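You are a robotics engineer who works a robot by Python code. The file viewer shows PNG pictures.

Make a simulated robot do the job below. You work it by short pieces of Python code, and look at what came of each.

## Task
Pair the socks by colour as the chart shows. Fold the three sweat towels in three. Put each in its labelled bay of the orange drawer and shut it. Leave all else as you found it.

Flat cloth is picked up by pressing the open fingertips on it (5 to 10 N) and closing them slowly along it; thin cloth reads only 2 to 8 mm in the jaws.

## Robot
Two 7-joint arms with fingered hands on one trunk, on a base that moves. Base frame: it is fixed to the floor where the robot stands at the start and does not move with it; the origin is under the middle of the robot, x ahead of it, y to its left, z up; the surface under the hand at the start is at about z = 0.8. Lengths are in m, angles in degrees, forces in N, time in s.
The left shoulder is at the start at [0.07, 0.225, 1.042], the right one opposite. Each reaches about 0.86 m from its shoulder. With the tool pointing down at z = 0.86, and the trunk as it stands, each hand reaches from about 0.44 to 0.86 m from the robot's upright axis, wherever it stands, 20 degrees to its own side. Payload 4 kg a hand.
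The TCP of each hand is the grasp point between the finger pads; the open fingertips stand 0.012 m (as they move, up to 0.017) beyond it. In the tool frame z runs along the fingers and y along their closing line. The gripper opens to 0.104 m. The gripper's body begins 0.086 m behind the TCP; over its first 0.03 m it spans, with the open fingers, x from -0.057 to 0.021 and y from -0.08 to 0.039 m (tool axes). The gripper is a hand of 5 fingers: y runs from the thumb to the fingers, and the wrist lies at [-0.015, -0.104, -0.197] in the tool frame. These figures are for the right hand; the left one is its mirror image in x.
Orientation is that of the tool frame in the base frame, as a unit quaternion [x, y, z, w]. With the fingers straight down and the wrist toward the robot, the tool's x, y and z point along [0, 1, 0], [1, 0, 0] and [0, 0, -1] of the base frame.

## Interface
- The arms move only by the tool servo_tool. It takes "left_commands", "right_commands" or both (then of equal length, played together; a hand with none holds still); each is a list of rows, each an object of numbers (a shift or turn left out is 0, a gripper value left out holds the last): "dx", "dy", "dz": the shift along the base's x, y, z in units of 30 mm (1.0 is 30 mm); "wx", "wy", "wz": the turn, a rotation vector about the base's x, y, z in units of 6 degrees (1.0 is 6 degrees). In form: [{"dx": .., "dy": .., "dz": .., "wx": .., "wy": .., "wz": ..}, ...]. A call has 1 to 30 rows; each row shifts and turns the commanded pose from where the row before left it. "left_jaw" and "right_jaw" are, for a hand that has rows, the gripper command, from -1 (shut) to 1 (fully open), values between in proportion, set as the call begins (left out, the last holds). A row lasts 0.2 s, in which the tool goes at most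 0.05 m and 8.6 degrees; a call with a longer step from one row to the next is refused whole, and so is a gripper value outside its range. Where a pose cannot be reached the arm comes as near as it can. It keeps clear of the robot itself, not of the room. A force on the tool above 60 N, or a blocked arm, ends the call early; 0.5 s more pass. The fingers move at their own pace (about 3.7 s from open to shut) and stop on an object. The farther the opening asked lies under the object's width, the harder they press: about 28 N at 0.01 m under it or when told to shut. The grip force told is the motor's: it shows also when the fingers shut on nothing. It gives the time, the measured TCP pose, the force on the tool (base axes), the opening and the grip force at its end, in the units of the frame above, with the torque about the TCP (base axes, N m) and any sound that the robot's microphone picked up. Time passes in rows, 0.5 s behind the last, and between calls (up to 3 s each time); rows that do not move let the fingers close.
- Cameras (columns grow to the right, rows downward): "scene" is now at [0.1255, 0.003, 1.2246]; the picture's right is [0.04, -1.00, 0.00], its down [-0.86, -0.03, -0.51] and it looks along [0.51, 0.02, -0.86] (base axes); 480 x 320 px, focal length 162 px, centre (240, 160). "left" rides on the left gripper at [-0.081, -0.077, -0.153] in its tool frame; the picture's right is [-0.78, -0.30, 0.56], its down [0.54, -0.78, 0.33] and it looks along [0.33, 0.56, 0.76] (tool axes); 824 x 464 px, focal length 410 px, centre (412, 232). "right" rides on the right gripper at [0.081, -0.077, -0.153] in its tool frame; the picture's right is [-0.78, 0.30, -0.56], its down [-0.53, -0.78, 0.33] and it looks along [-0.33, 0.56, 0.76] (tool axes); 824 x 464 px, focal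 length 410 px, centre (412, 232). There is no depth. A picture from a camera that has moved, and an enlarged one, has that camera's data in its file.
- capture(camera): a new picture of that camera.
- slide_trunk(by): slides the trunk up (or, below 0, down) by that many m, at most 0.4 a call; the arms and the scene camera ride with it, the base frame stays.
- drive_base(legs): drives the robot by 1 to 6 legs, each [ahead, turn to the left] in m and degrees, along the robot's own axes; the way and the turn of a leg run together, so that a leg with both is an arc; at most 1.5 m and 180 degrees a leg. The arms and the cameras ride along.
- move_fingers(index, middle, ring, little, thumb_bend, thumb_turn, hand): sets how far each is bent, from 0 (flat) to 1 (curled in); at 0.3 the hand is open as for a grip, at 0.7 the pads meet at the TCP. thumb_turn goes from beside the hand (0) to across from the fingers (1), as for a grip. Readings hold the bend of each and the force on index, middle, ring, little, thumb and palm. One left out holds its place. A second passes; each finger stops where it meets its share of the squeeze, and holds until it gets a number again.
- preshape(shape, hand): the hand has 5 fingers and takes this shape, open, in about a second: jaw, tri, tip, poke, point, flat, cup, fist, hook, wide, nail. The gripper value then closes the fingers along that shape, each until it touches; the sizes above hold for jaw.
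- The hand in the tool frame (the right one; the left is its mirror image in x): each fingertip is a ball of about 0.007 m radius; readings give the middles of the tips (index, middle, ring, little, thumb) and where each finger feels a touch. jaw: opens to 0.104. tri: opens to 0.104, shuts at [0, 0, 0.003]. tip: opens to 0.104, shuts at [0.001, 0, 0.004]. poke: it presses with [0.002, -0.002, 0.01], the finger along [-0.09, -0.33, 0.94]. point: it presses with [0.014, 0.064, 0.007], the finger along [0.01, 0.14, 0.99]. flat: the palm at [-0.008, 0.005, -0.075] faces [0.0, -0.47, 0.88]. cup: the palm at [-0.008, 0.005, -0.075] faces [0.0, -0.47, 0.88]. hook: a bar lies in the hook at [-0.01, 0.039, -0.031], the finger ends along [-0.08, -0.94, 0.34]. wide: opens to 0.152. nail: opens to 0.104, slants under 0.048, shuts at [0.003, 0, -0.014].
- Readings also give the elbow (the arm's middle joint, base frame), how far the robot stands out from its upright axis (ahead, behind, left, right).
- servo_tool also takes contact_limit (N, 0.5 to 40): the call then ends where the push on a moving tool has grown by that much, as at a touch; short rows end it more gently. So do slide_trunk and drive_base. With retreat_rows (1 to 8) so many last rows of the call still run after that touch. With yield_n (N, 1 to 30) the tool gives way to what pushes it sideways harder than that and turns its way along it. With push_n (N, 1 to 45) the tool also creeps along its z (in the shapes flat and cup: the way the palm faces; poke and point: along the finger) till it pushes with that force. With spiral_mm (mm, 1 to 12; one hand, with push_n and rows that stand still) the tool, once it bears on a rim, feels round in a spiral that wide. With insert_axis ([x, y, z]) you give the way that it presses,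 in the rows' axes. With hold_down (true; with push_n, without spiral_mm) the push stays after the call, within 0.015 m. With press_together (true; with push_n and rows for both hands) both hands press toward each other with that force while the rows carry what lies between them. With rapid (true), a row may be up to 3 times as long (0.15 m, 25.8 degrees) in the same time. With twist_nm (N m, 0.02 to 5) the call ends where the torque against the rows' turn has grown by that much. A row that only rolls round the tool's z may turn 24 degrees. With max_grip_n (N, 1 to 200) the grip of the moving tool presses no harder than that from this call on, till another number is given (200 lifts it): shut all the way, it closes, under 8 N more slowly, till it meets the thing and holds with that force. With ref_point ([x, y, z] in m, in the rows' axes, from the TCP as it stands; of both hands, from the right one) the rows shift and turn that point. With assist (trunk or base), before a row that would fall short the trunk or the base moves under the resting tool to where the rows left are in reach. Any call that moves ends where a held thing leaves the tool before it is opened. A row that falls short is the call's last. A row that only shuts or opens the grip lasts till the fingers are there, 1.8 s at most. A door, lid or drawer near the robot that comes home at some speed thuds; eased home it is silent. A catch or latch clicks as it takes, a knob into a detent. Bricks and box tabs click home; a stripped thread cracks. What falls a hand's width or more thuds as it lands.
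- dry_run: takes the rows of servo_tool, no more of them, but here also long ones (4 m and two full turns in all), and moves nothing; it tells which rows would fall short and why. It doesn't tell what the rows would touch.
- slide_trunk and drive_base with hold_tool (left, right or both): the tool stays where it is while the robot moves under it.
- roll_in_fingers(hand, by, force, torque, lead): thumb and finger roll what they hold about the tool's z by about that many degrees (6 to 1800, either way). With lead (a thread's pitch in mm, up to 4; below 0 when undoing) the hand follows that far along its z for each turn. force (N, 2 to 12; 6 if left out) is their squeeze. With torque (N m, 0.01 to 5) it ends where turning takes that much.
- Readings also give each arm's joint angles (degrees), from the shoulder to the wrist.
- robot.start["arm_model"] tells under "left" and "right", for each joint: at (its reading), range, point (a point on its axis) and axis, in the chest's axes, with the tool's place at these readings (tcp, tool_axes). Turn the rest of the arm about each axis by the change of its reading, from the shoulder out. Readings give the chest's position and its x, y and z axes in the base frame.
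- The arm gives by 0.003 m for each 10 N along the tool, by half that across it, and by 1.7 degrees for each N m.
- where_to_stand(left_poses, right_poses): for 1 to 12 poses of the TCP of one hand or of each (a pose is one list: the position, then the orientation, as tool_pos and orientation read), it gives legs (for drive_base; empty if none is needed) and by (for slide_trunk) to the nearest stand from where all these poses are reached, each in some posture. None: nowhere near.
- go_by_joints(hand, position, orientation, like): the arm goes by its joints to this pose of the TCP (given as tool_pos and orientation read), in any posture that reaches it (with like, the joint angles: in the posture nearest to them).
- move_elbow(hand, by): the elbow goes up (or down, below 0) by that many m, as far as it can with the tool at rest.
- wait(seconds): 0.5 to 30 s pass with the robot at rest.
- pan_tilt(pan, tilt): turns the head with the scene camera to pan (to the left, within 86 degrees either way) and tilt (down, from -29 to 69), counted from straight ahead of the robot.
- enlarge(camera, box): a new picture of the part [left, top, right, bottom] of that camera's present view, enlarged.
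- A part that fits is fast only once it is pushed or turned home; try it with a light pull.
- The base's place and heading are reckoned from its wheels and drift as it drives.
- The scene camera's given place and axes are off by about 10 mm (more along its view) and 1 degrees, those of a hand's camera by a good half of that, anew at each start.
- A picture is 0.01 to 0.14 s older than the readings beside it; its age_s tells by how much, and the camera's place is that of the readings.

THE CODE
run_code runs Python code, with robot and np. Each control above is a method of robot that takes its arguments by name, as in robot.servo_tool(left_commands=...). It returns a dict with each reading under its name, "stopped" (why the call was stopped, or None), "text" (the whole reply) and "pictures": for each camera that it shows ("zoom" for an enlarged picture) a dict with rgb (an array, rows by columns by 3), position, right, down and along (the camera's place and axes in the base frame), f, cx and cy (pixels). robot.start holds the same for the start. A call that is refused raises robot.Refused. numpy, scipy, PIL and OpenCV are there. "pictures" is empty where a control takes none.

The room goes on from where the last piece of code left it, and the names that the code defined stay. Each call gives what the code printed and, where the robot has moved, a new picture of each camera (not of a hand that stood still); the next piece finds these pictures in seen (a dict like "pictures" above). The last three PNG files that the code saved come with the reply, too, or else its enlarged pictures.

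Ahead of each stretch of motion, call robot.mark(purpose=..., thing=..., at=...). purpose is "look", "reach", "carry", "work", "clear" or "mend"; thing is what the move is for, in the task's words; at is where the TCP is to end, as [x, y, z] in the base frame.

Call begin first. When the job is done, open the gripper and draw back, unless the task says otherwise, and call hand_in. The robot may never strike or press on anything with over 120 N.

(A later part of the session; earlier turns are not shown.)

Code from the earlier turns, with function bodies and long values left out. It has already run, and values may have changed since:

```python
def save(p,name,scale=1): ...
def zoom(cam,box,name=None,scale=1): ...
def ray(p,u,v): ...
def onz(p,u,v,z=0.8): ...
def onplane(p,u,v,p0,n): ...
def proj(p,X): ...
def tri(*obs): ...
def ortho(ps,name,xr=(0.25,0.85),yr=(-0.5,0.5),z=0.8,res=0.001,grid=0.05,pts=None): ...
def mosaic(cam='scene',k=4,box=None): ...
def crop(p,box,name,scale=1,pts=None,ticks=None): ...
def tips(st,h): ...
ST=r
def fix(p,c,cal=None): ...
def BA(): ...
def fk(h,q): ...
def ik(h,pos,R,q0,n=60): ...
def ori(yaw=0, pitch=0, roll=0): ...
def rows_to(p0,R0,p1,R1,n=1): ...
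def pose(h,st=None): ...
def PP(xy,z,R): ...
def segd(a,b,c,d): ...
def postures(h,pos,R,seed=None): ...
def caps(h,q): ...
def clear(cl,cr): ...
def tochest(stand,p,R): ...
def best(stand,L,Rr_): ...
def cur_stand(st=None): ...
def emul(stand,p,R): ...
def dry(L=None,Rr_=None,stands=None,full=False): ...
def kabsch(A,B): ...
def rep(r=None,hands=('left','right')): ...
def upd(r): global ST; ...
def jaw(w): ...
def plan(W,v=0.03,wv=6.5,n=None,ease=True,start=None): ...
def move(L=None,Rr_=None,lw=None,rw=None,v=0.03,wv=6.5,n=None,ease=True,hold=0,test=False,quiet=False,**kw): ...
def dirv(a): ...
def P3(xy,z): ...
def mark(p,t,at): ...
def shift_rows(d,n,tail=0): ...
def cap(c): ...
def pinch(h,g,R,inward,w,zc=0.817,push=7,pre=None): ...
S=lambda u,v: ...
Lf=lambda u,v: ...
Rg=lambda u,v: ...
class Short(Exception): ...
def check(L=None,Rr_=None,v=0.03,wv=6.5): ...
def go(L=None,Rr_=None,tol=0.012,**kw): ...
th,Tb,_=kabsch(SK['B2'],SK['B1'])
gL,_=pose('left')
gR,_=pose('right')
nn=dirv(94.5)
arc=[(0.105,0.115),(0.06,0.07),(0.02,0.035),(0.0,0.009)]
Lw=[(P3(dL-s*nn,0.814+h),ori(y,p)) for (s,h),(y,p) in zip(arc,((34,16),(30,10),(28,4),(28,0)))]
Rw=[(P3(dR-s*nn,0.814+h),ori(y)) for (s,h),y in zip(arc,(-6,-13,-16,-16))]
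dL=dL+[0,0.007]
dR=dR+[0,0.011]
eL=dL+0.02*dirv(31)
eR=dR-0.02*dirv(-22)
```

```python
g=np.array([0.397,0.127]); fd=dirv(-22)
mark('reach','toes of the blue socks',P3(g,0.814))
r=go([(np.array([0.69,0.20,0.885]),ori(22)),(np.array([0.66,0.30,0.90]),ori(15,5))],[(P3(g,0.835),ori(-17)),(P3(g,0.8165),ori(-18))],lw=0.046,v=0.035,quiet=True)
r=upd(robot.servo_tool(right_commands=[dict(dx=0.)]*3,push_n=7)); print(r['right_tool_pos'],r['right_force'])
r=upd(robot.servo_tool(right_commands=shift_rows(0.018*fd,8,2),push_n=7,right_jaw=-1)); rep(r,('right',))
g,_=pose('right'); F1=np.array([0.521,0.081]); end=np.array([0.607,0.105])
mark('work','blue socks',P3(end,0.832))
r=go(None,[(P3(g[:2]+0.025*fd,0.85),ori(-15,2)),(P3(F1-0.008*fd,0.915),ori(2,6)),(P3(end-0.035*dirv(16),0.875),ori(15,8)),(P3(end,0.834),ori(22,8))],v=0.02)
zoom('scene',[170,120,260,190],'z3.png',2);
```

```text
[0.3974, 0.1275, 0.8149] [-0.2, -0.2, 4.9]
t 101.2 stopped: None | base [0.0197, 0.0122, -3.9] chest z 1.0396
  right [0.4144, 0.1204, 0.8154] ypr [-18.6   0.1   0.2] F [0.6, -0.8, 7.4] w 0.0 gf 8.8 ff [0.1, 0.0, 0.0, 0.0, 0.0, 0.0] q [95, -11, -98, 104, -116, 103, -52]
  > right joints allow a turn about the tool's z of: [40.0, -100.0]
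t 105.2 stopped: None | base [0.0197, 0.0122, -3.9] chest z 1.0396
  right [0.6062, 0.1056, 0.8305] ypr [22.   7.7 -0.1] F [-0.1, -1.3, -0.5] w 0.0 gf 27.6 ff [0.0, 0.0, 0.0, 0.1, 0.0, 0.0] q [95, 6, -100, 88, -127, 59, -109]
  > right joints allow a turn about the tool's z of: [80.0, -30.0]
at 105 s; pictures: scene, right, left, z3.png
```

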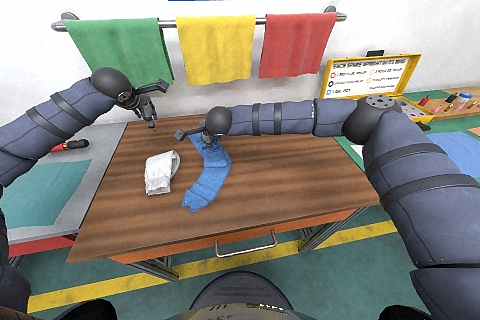

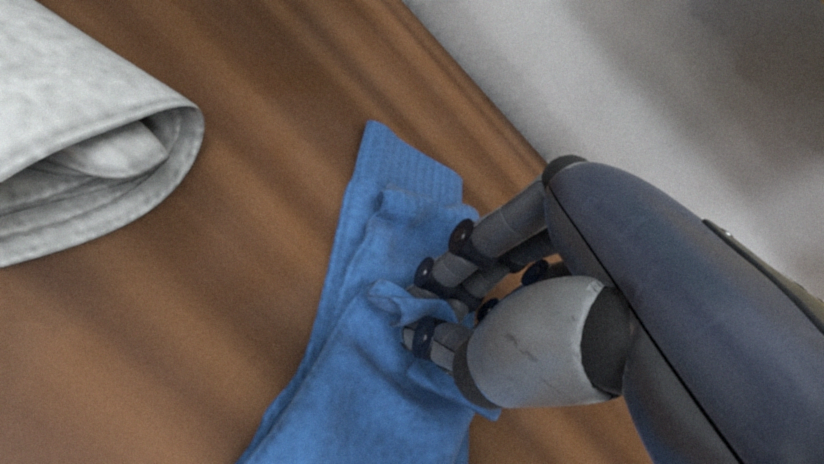

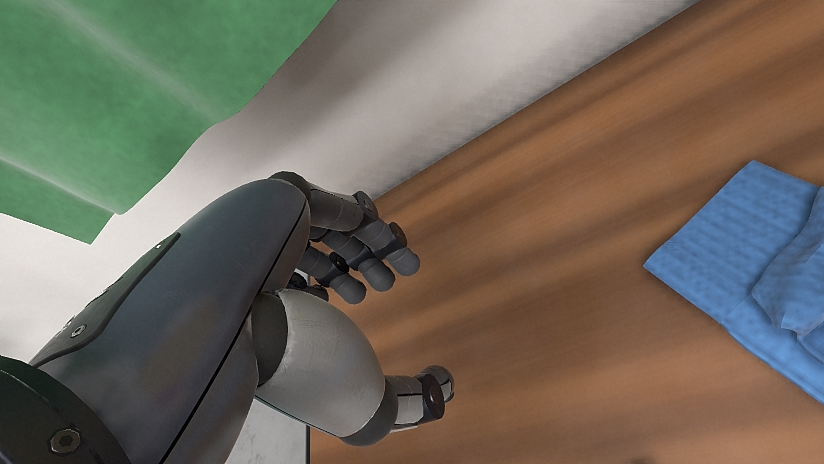

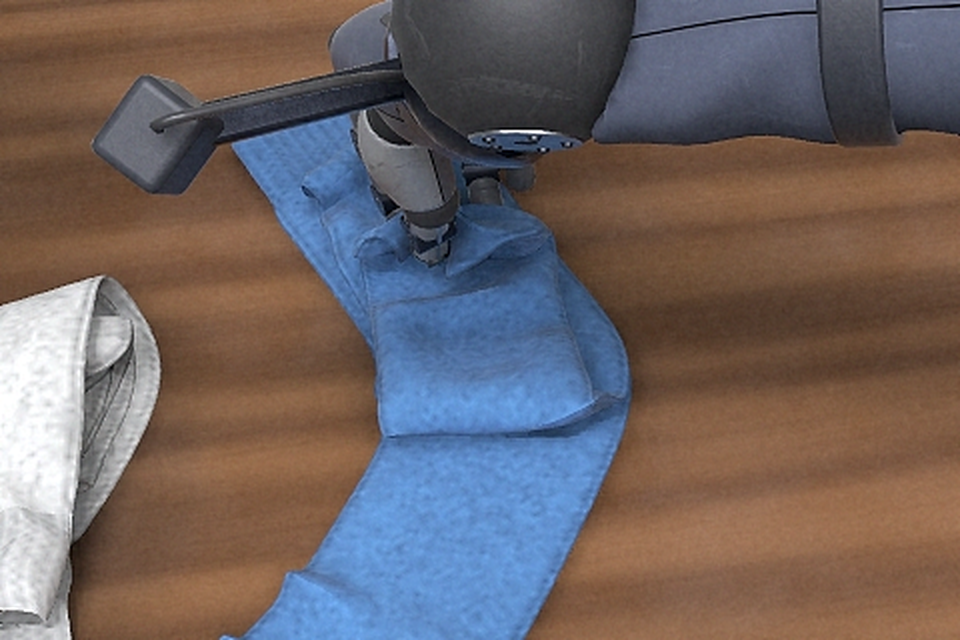

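```python
mark('mend','toe of the lower blue sock',[0.397,0.13,0.814])
r=go(None,[(P3(end+0.012*dirv(22),0.838),ori(22,8))],rw=0.048,n=7,ease=False,quiet=True)
r=move(None,[(P3(end+0.005*dirv(22),0.875),ori(20,6)),(np.array([0.50,0.115,0.885]),ori(0,2)),(np.array([0.41,0.125,0.85]),ori(-18))],v=0.035)
ortho(cap('right'),'o1.png',xr=(0.3,0.7),yr=(-0.05,0.3),z=0.805,res=0.0005,pts=tips(ST,'right'));
```

```text
t 109.7 stopped: None | base [0.0197, 0.0122, -3.9] chest z 1.0398
  right [0.4099, 0.1255, 0.85] ypr [-18.    0.1   0.1] F [-0.5, 0.2, 1.6] w 0.0471 gf 0.0 ff [0.0, 0.0, 0.1, 0.0, 0.0, 0.0] q [100, -12, -95, 104, -111, 104, -53]
  > right joints allow a turn about the tool's z of: [40.0, -100.0]
at 110 s; pictures: scene, right, o1.png
```

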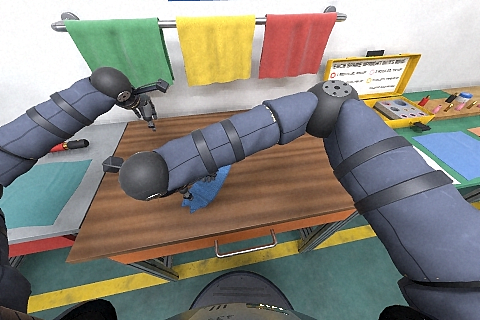

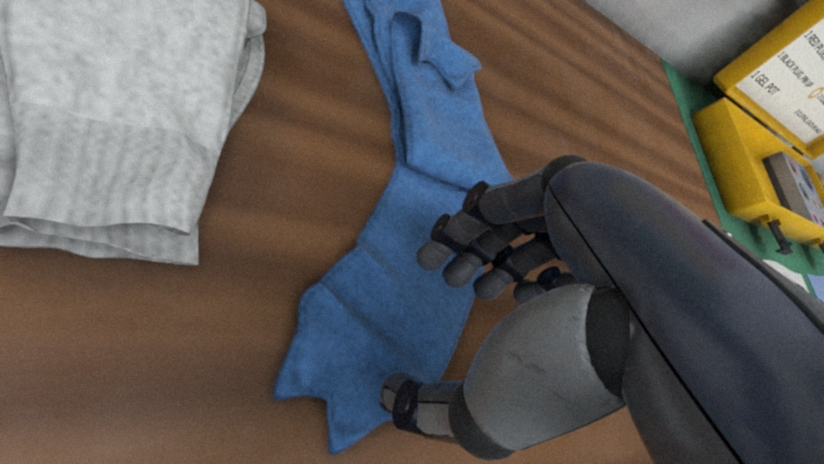

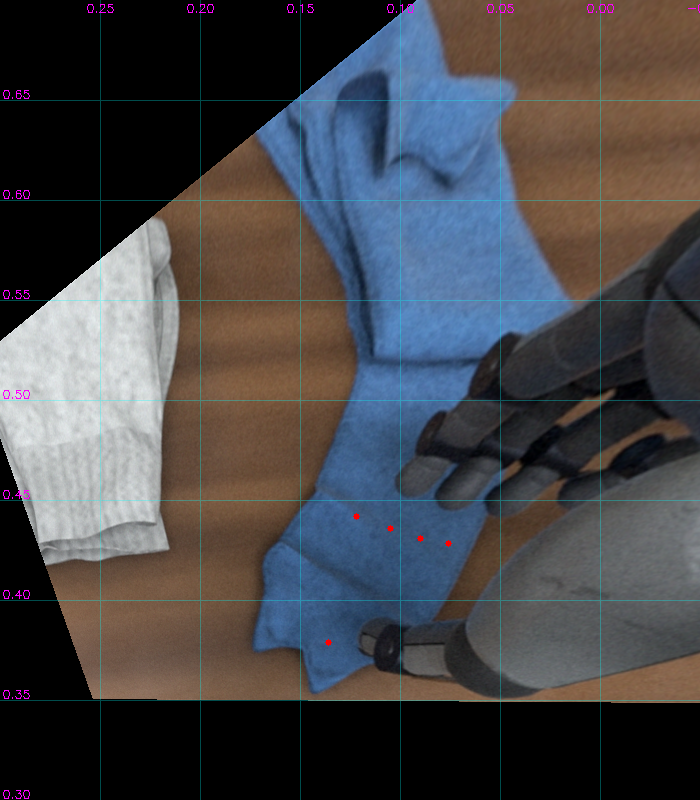

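```python
def shut(hs,shifts,w,push=7):
    n=int(np.ceil(w/0.028/0.2))
    a={}
    for h,s in zip(hs,shifts): a[h+'_commands']=shift_rows(np.array(s),max(1,n-1),3); a[h+'_jaw']=-1
    r=upd(robot.servo_tool(**a,push_n=push))
    if min(r[h+'_gripper_force'] for h in hs)<22:
        r=upd(robot.servo_tool(**{h+'_commands':[dict(dx=0.)]*2 for h in hs}))
    rep(r,hs); return r
def press(hs,push=7,n=3):
    r=upd(robot.servo_tool(**{h+'_commands':[dict(dx=0.)]*n for h in hs},push_n=push))
    print('pressed',[(r[h+'_tool_pos'],r[h+'_force']) for h in hs]); return r
g=np.array([0.414,0.131])
r=go(None,[(P3(g,0.8145),ori(-18))],v=0.02,quiet=True)
press(('right',)); shut(('right',),[0.016*fd],0.047)
g,_=pose('right'); end=np.array([0.612,0.107])
mark('work','blue socks',P3(end,0.838))
r=go(None,[(P3(g[:2]+0.025*fd,0.85),ori(-15,2)),(P3(F1-0.008*fd,0.912),ori(2,6)),(P3(end-0.035*dirv(16),0.88),ori(15,8)),(P3(end,0.842),ori(22,8))],v=0.02)
zoom('scene',[170,120,260,190],'z3.png',2);
```

```text
pressed [([0.4147, 0.1313, 0.8132], [-0.6, -0.8, 7.4])]
t 114.5 stopped: None | base [0.0197, 0.0122, -3.9] chest z 1.0397
  right [0.4292, 0.1258, 0.8135] ypr [-18.    0.1   0.2] F [-2.0, -1.7, 7.6] w 0.0 gf 28.0 ff [0.0, 0.1, 0.0, 0.0, 0.0, 0.0] q [94, -11, -98, 101, -118, 103, -55]
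  > right joints allow a turn about the tool's z of: [40.0, -100.0]
t 118.6 stopped: None | base [0.0197, 0.0122, -3.9] chest z 1.0397
  right [0.6127, 0.107, 0.8392] ypr [22.1  7.8 -0.5] F [-0.7, -1.4, -0.6] w 0.0 gf 27.5 ff [0.0, 0.1, 0.2, 0.1, 0.0, 0.0] q [94, 5, -99, 86, -127, 60, -112]
  > right joints allow a turn about the tool's z of: [80.0, -30.0]
at 119 s; pictures: scene, right, z3.png
```

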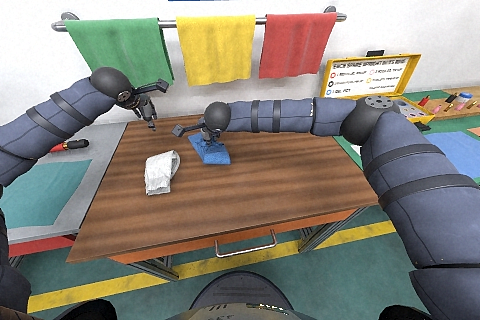

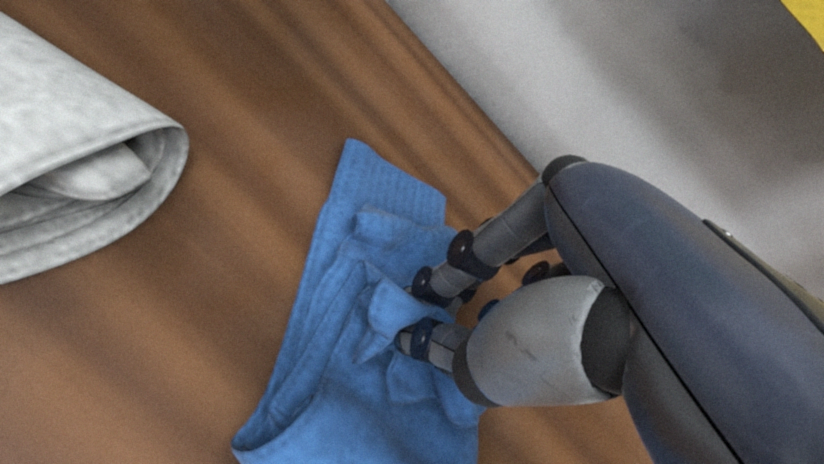

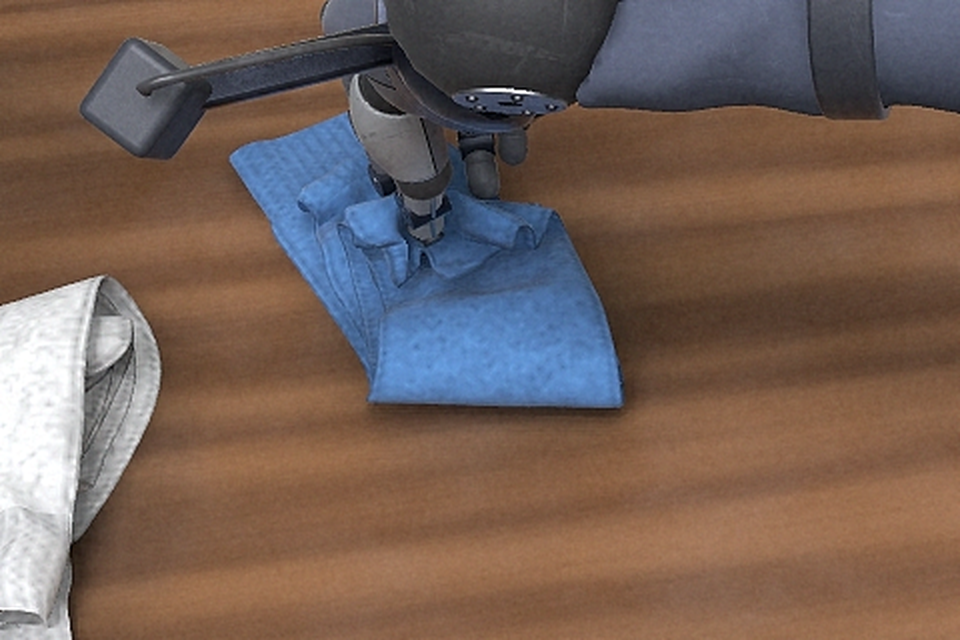

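```python
mark('clear','blue socks',[0.5,-0.15,0.92])
r=go(None,[(P3(end+0.006*dirv(22),0.843),ori(22,8))],rw=0.048,n=7,ease=False,quiet=True)
mark('reach','cuffs of the blue socks',[0.69,0.15,0.815])
cuf0=np.array([0.724,0.168]); ld=dirv(30); g=cuf0-0.041*ld
r=move([(np.array([0.66,0.30,0.90]),ori(15,5)),(np.array([0.68,0.21,0.885]),ori(24,2)),(P3(g,0.85),ori(29))],[(P3(end,0.878),ori(20,6)),(np.array([0.54,-0.04,0.91]),ori(10,4)),(np.array([0.50,-0.15,0.92]),ori(0))],v=0.035)
M=mosaic('scene',4,box=[170,100,280,200])
ortho(fix(M,'scene'),'o1.png',xr=(0.48,0.78),yr=(-0.03,0.27),z=0.81,res=0.0005,pts=tips(ST,'left'))
ortho(cap('left'),'o2.png',xr=(0.55,0.8),yr=(0,0.3),z=0.805,res=0.0005,pts=tips(ST,'left'))
zoom('scene',[180,120,250,175],'z3.png',2);
```

```text
t 123.1 stopped: None | base [0.0197, 0.0122, -3.9] chest z 1.04
  left [0.6882, 0.1474, 0.8497] ypr [28.8 -0.2  0.1] F [-0.4, -0.4, 1.1] w 0.0469 gf 0.0 ff [0.0, 0.0, 0.0, 0.0, 0.0, 0.0] q [79, 28, -71, 85, 42, -97, 79]
  right [0.4994, -0.1497, 0.9198] ypr [ 0.2 -0.2  0.2] F [0.0, -0.5, 0.4] w 0.0486 gf 0.1 ff [0.0, 0.0, 0.1, 0.0, 0.0, 0.0] q [105, 47, -92, 125, -112, 82, -104]
  > left joints allow a turn about the tool's z of: [140.0, -80.0]
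  > right joints allow a turn about the tool's z of: [310.0, -50.0]
at 123 s; pictures: scene, right, left, o1.png, o2.png, z3.png
```

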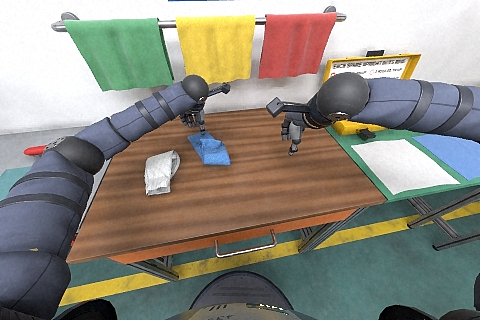

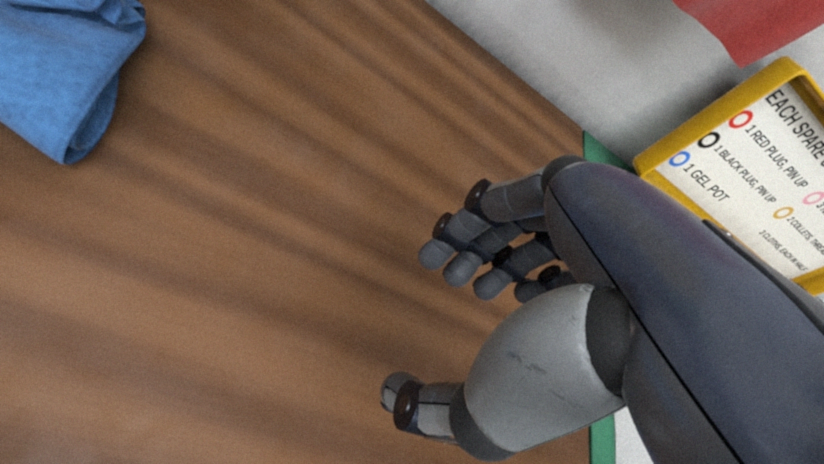

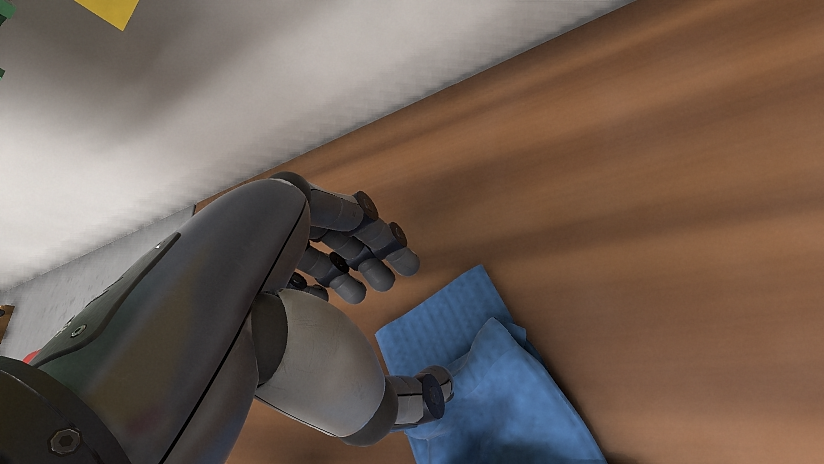

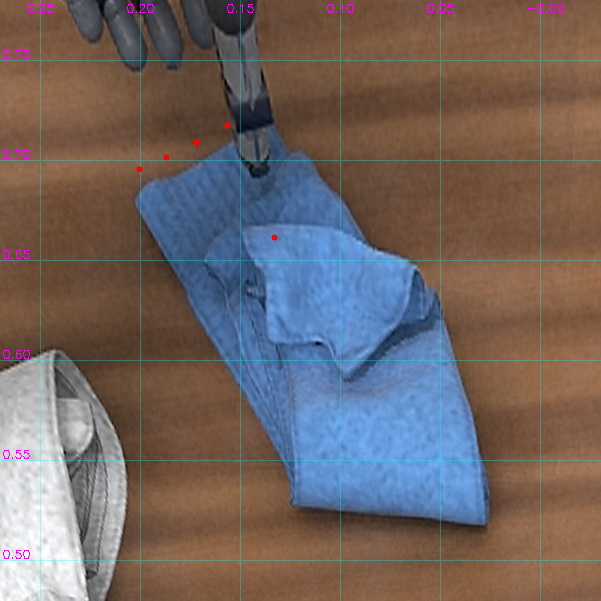

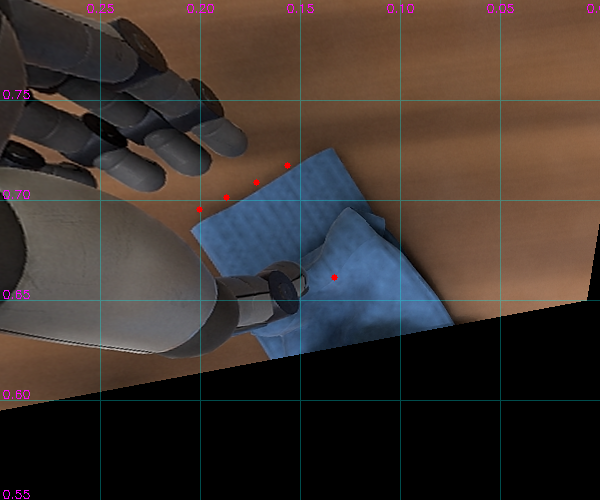

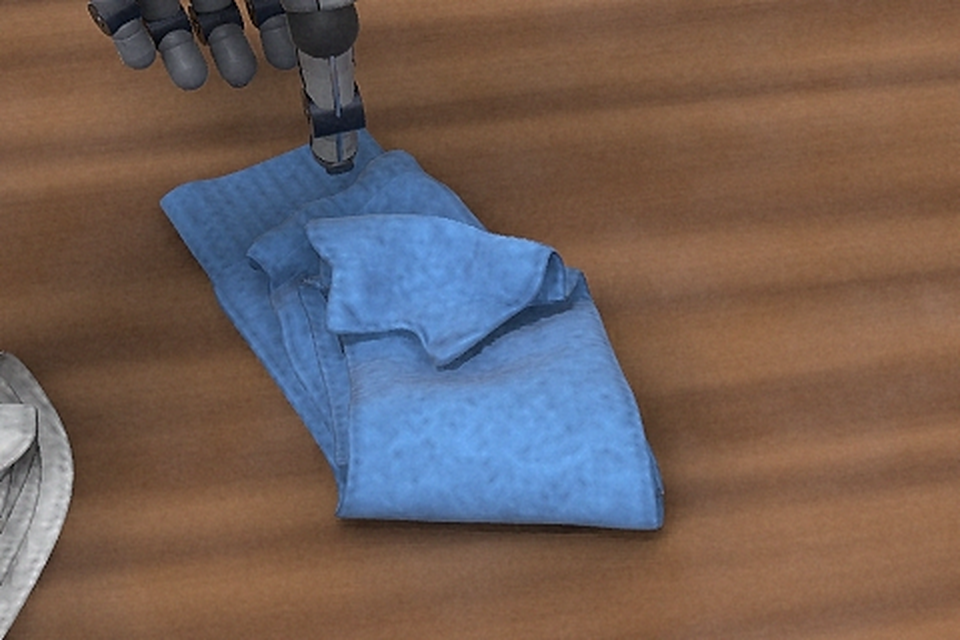

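```python
cuf0=np.array([0.7055,0.169]); g=cuf0-0.037*ld+0.003*dirv(-60)
r=go([(P3(g+0.004*ld,0.832),ori(29)),(P3(g,0.816),ori(29))],lw=0.042,v=0.015,quiet=True)
press(('left',)); shut(('left',),[-0.013*ld],0.042)
g,_=pose('left'); end=np.array([0.555,0.085])
mark('work','blue socks',P3(end,0.845))
r=go([(P3(g[:2]-0.01*ld,0.85),ori(29,-3)),(P3([0.612,0.113],0.888),ori(24,-12))],v=0.018)
zoom('scene',[180,115,250,175],'z3.png',2);
```

```text
pressed [([0.6751, 0.1475, 0.8146], [-1.1, -0.4, 5.8])]
t 128.1 stopped: None | base [0.0197, 0.0122, -3.9] chest z 1.04
  left [0.6635, 0.1402, 0.8151] ypr [29.   0.3 -0.2] F [-1.6, -0.3, 6.7] w 0.0 gf 27.9 ff [0.1, 0.0, 0.0, 0.1, 0.1, 0.0] q [74, 30, -72, 91, 38, -98, 84]
  > left joints allow a turn about the tool's z of: [160.0, -100.0]
t 130.3 stopped: None | base [0.0197, 0.0122, -3.9] chest z 1.0393
  left [0.6129, 0.1143, 0.884] ypr [ 24.2 -12.2   0.2] F [0.4, -0.7, 0.1] w 0.0 gf 27.9 ff [0.1, 0.2, 0.0, 0.1, 0.0, 0.0] q [83, 30, -70, 93, 59, -105, 82]
  > left joints allow a turn about the tool's z of: [150.0, -90.0]
at 130 s; pictures: scene, left, z3.png
```

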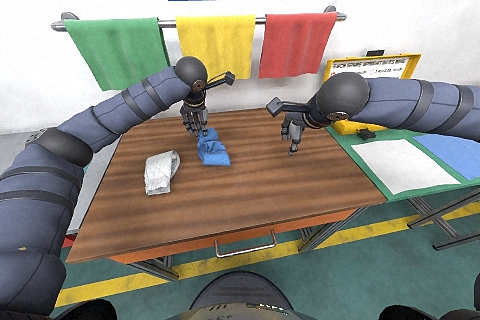

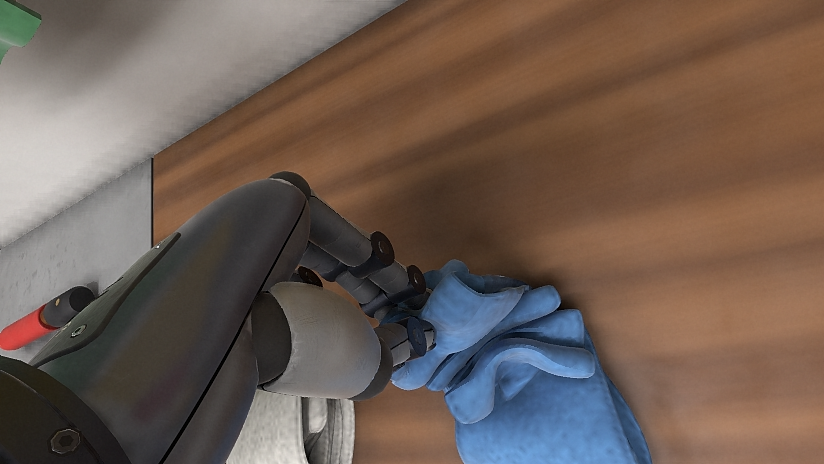

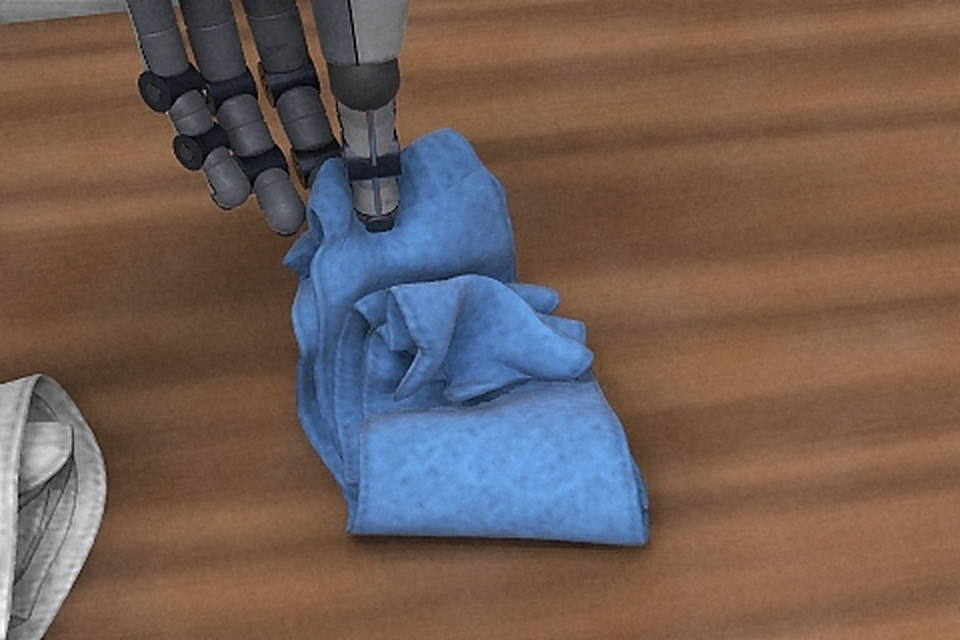

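```python
end=np.array([0.538,0.075])
r=go([(P3([0.572,0.09],0.882),ori(20,-17)),(P3(end,0.856),ori(16,-19))],v=0.016)
zoom('scene',[180,120,250,180],'z3.png',2); zoom('right',[0,0,330,240],'z1.png',1.2);
```

```text
t 132.4 stopped: None | base [0.0197, 0.0122, -3.9] chest z 1.0367
  left [0.5376, 0.0747, 0.8564] ypr [ 15.9 -18.9  -0.2] F [0.3, -0.1, 1.9] w 0.0 gf 27.9 ff [0.0, 0.1, 0.0, 0.1, 0.0, 0.1] q [84, 31, -76, 104, 70, -102, 88]
  > left joints allow a turn about the tool's z of: [170.0, -120.0]
at 134 s; pictures: scene, left, z3.png, z1.png
```

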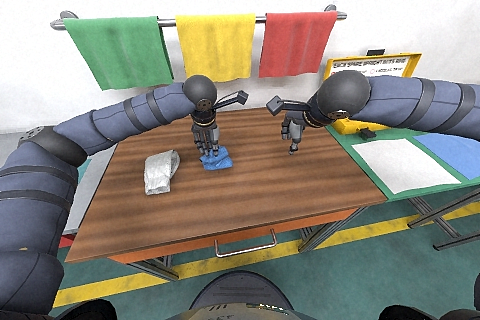

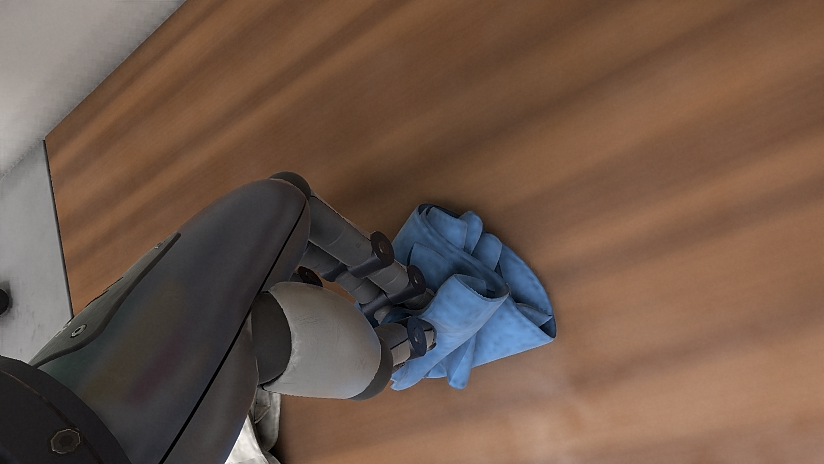

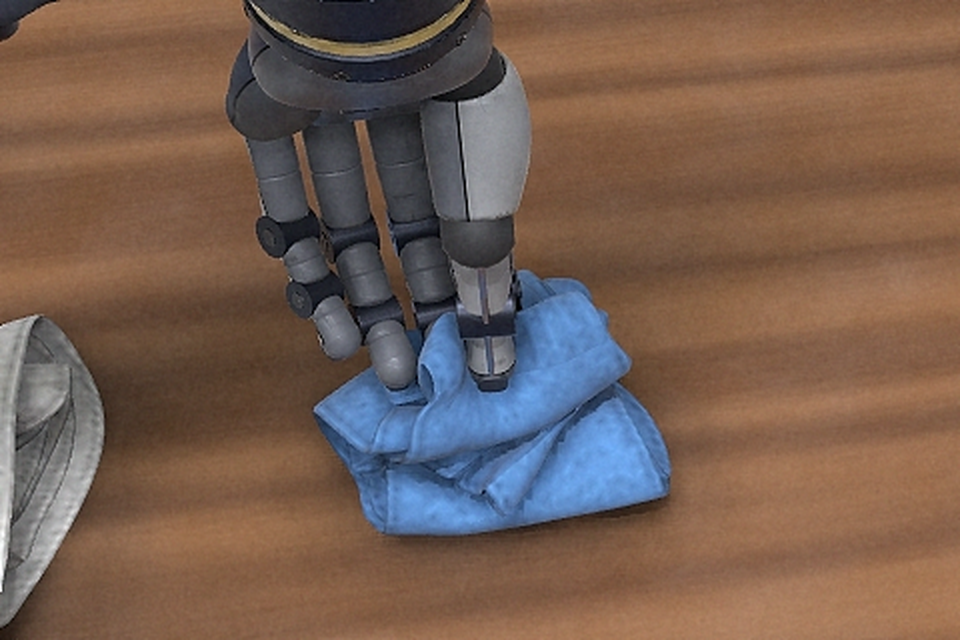

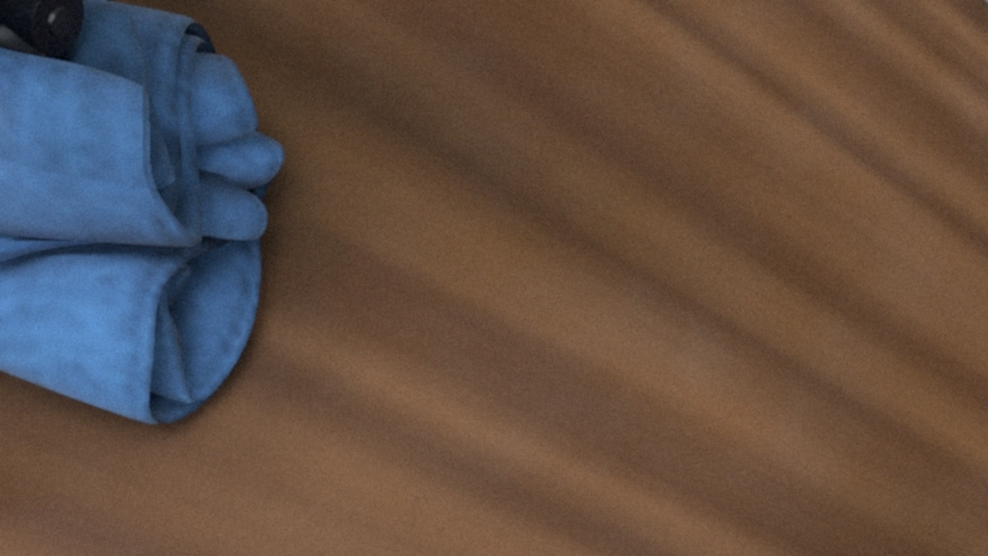

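```python
mark('clear','blue socks',[0.45,0.2,0.92])
d=dirv(14)
r=go([(P3(end-0.026*d,0.856),ori(16,-19))],lw=0.042,n=7,ease=False,quiet=True)
r=move([(P3(end-0.06*d,0.858),ori(14,-16)),(P3(end-0.08*d,0.89),ori(10,-8)),(np.array([0.47,0.24,0.93]),ori(0,0))],v=0.025)
M=mosaic('scene',4,box=[170,100,280,200])
ortho(fix(M,'scene'),'o1.png',xr=(0.42,0.72),yr=(-0.05,0.25),z=0.815,res=0.0005)
zoom('scene',[185,130,245,175],'z3.png',2); zoom('right',[0,0,330,240],'z1.png',1.2);
```

```text
t 139.4 stopped: None | base [0.0197, 0.0122, -3.9] chest z 1.0409
  left [0.4697, 0.24, 0.9301] ypr [-0.2 -0.4  0.1] F [0.6, -0.3, 1.3] w 0.0422 gf 0.0 ff [0.0, 0.0, 0.0, 0.1, 0.0, 0.1] q [97, 72, -78, 136, 72, -88, 67]
  > left joints allow a turn about the tool's z of: [230.0, -120.0]
at 139 s; pictures: scene, left, o1.png, z3.png, z1.png
```

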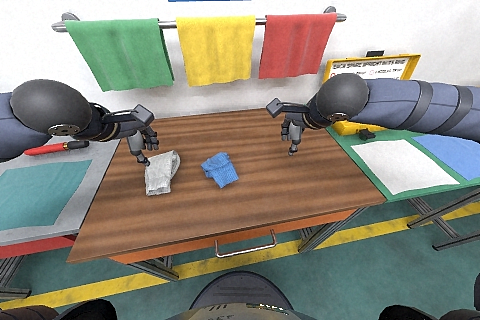

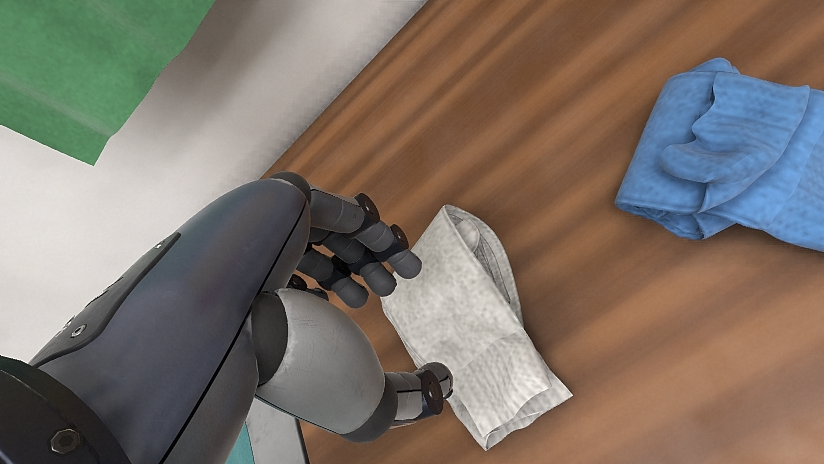

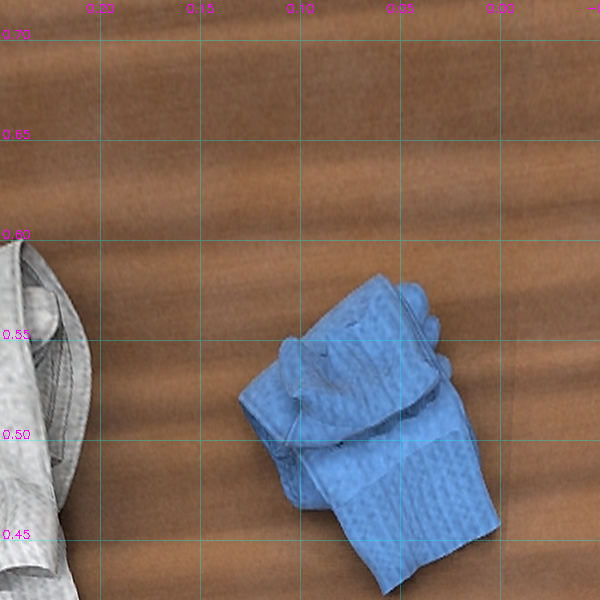

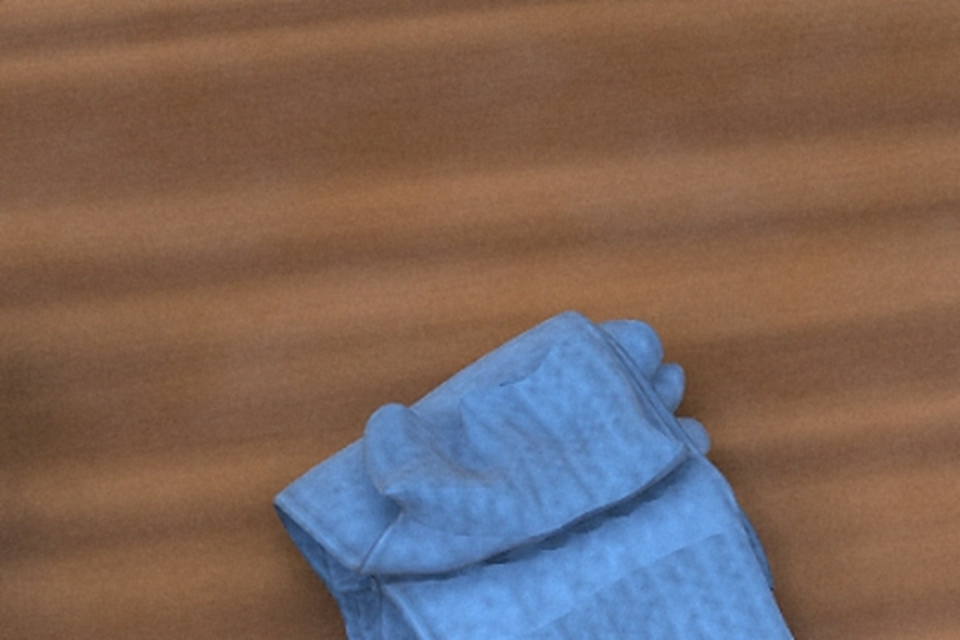

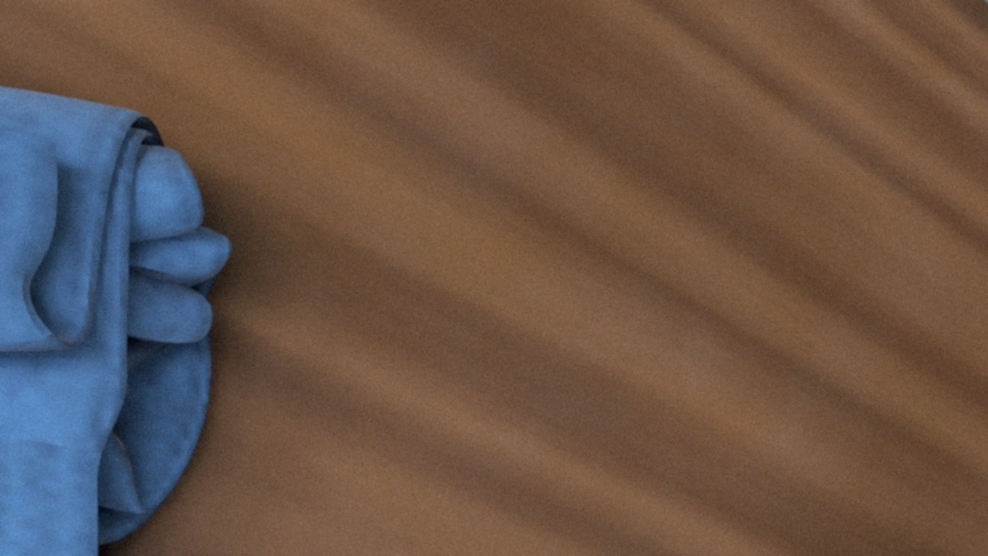

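```python
Ms=fix(mosaic('scene',6,box=[190,140,250,200]),'scene'); Lc=fix(mosaic('left',3,box=[560,0,824,300]),'left'); Rc=fix(mosaic('right',3,box=[0,0,200,260]),'right')
crop(Ms,[1170,870,1470,1170],'a.png',3); crop(Lc,[1772,100,2472,800],'l.png',1.3); crop(Rc,[0,0,500,700],'r.png',1.3);
```

```text
at 139 s; pictures: a.png, l.png, r.png
```

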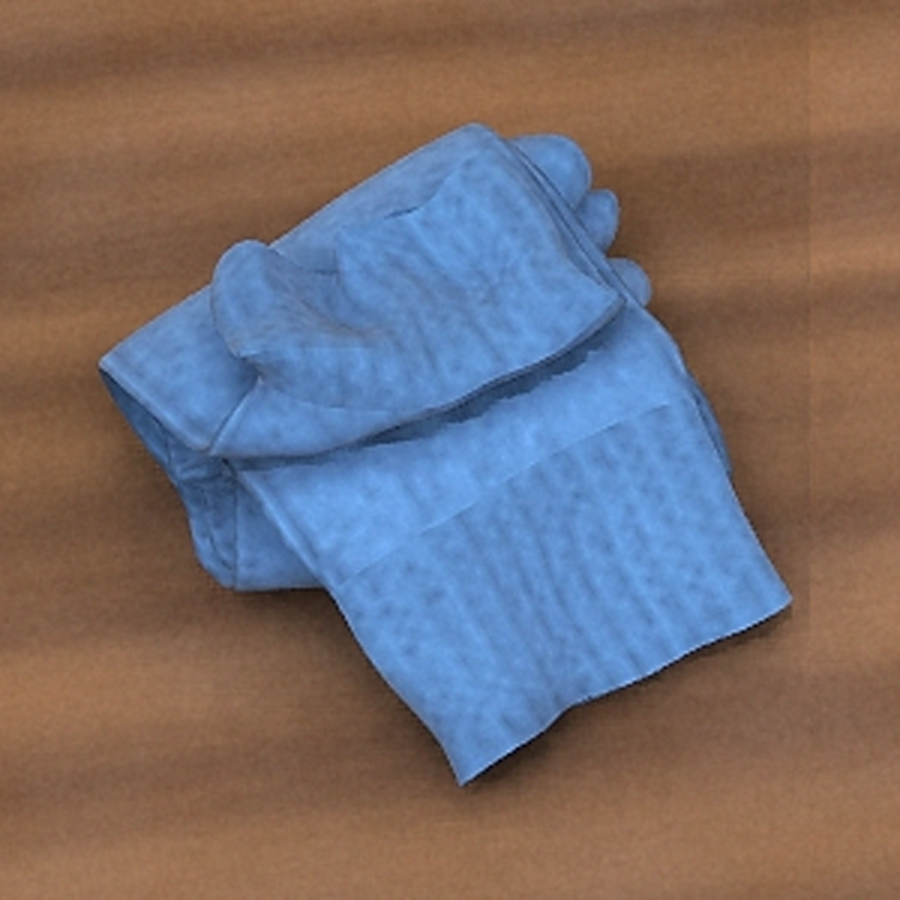

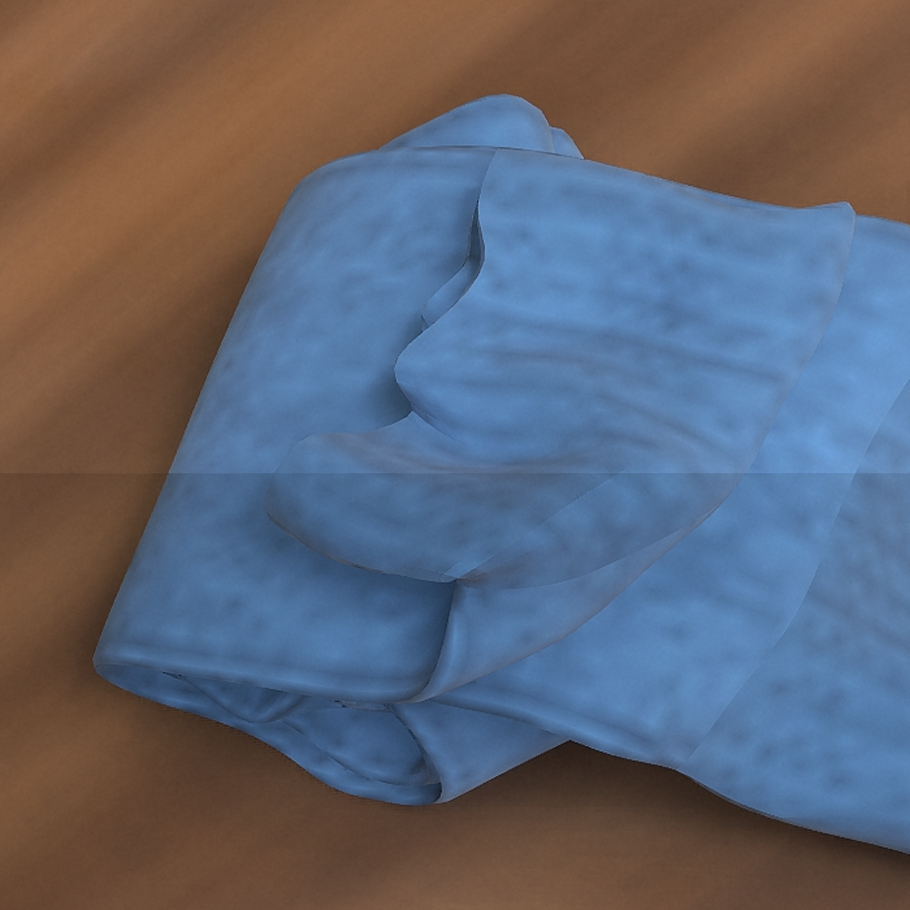

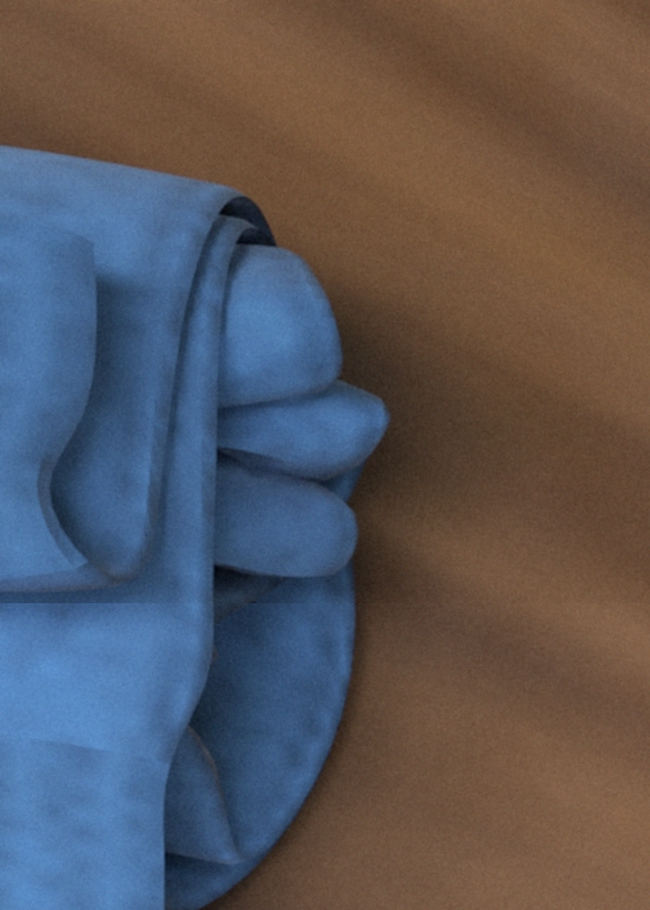

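```python
S=lambda u,v:(Ms,1170+u/3,870+v/3); Lf=lambda u,v:(Lc,1772+u/1.3,100+v/1.3); Rg=lambda u,v:(Rc,u/1.3,v/1.3)
for n,o in dict(corner=[S(232,250),Lf(275,480)],notch=[S(245,355),Lf(455,580)],mid=[S(335,230),Lf(397,370)],rc=[S(462,170),Lf(495,150),Rg(93,240)],zr=[S(622,300),Lf(850,205),Rg(130,578)],zl=[S(210,455),Lf(418,697)],F2l=[S(100,365),Lf(95,660)],F1l=[S(235,588),Lf(440,800)],rib=[S(333,588),Lf(688,765)],F2r=[S(480,125),Rg(225,190)]).items():
    print(n,*tri(*o))
```

```text
corner [0.5098 0.0987 0.8572] [0.0005991546682239375, 0.0005991546682238436]
notch [0.4819 0.0933 0.8612] [3.528618974036932e-05, 3.528618974045495e-05]
mid [0.5125 0.0797 0.8594] [0.00010946963427871748, 0.00010946963427853373]
rc [0.5347 0.0534 0.8547] [0.00535439853163863, 0.003440742388986962, 0.00234911745288858]
zr [0.5056 0.0273 0.8457] [0.0014691502254169857, 0.0010383818661138487, 0.0011371543792326518]
zl [0.4776 0.1016 0.8402] [0.0007676890333050702, 0.0007676890333051835]
F2l [0.5164 0.1289 0.8206] [0.0006457137366181448, 0.0006457137366180165]
F1l [0.4738 0.1018 0.8055] [0.0008980384287488621, 0.000898038428748693]
rib [0.4568 0.0806 0.8269] [0.0004008373031900494, 0.00040083730318984814]
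F2r [0.5609 0.0571 0.8374] [0.0008385510572971594, 0.0008385510572971798]
at 139 s; pictures: none, as the robot has not moved
```

```python
g=np.array([0.518,0.076,0.858]); d=dirv(22)
mark('mend','cuff of the blue socks',g)
r=go([(g+[0.0,0.035,0.045],ori(18)),(g+[0.002,0.002,0.018],ori(22)),(g,ori(22))],lw=0.028,v=0.03,quiet=True)
r=upd(robot.servo_tool(left_commands=[dict(dx=0.)]*2,left_jaw=-1)); rep(r,('left',))
e=g[:2]-0.062*d
r=go([(P3(g[:2]-0.025*d,0.875),ori(22,-8)),(P3(e,0.855),ori(22,-15))],v=0.016)
zoom('scene',[190,140,260,195],'z3.png',2);
```

```text
t 144.3 stopped: None | base [0.0197, 0.0122, -3.9] chest z 1.0384
  left [0.5185, 0.076, 0.8581] ypr [22.3  0.3  0.2] F [-1.7, 0.8, 0.2] w 0.0 gf 27.7 ff [0.1, 0.0, 0.0, 0.0, 0.1, 0.0] q [98, 30, -96, 119, 62, -101, 113]
  > left joints allow a turn about the tool's z of: [260.0, -100.0]
t 146.1 stopped: None | base [0.0197, 0.0122, -3.9] chest z 1.0385
  left [0.4599, 0.0526, 0.8545] ypr [ 21.9 -15.   -0. ] F [0.3, -1.0, 1.2] w 0.0 gf 28.4 ff [0.1, 0.0, 0.1, 0.1, 0.0, 0.1] q [95, 30, -89, 120, 76, -100, 114]
  > left joints allow a turn about the tool's z of: [260.0, -110.0]
at 147 s; pictures: scene, left, z3.png
```

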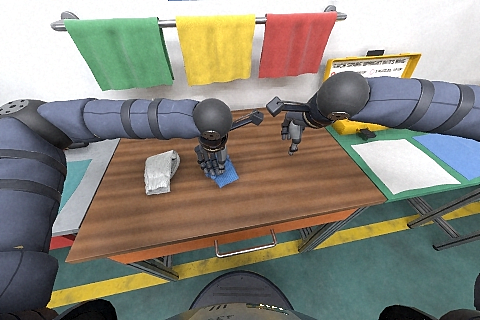

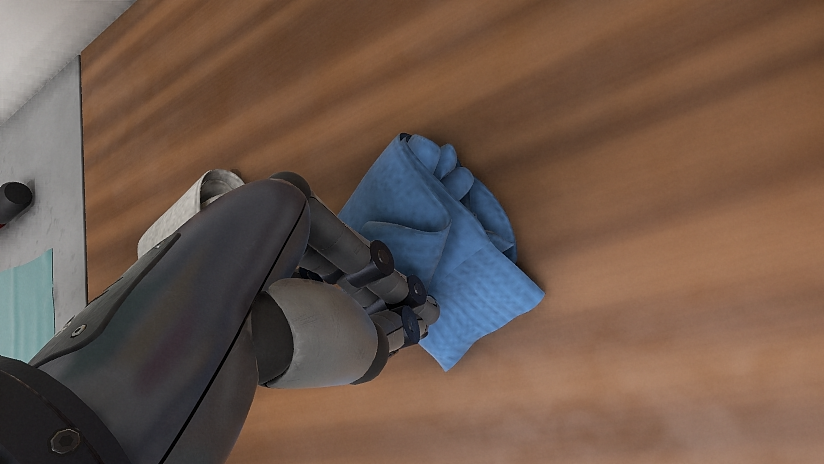

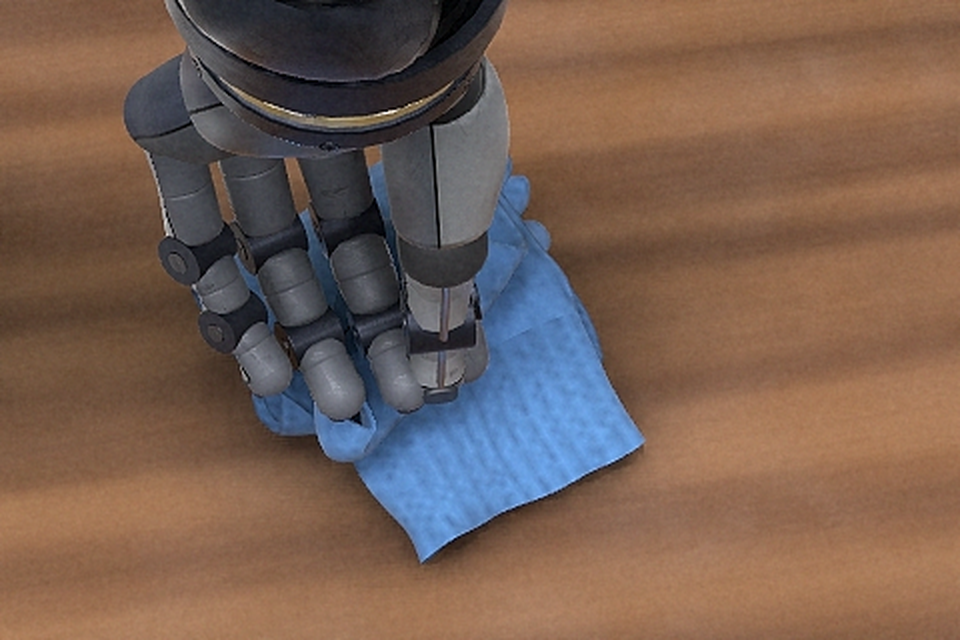

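```python
r=move([(P3(e-0.022*d,0.852),ori(22,-15)),(P3(e-0.03*d,0.885),ori(18,-8)),(np.array([0.47,0.16,0.925]),ori(8,0))],lw=0.03,v=0.025)
zoom('scene',[190,140,260,195],'z3.png',2); zoom('left',[412,0,824,300],'z1.png',1.2);
```

```text
t 151.1 stopped: None | base [0.0197, 0.0122, -3.9] chest z 1.0405
  left [0.4704, 0.1604, 0.9252] ypr [ 7.7 -0.3 -0.2] F [-0.4, -0.5, 0.7] w 0.0264 gf 0.1 ff [0.1, 0.0, 0.1, 0.0, 0.0, 0.0] q [111, 53, -94, 135, 71, -92, 93]
  > left joints allow a turn about the tool's z of: [250.0, -110.0]
at 151 s; pictures: scene, left, z3.png, z1.png
```

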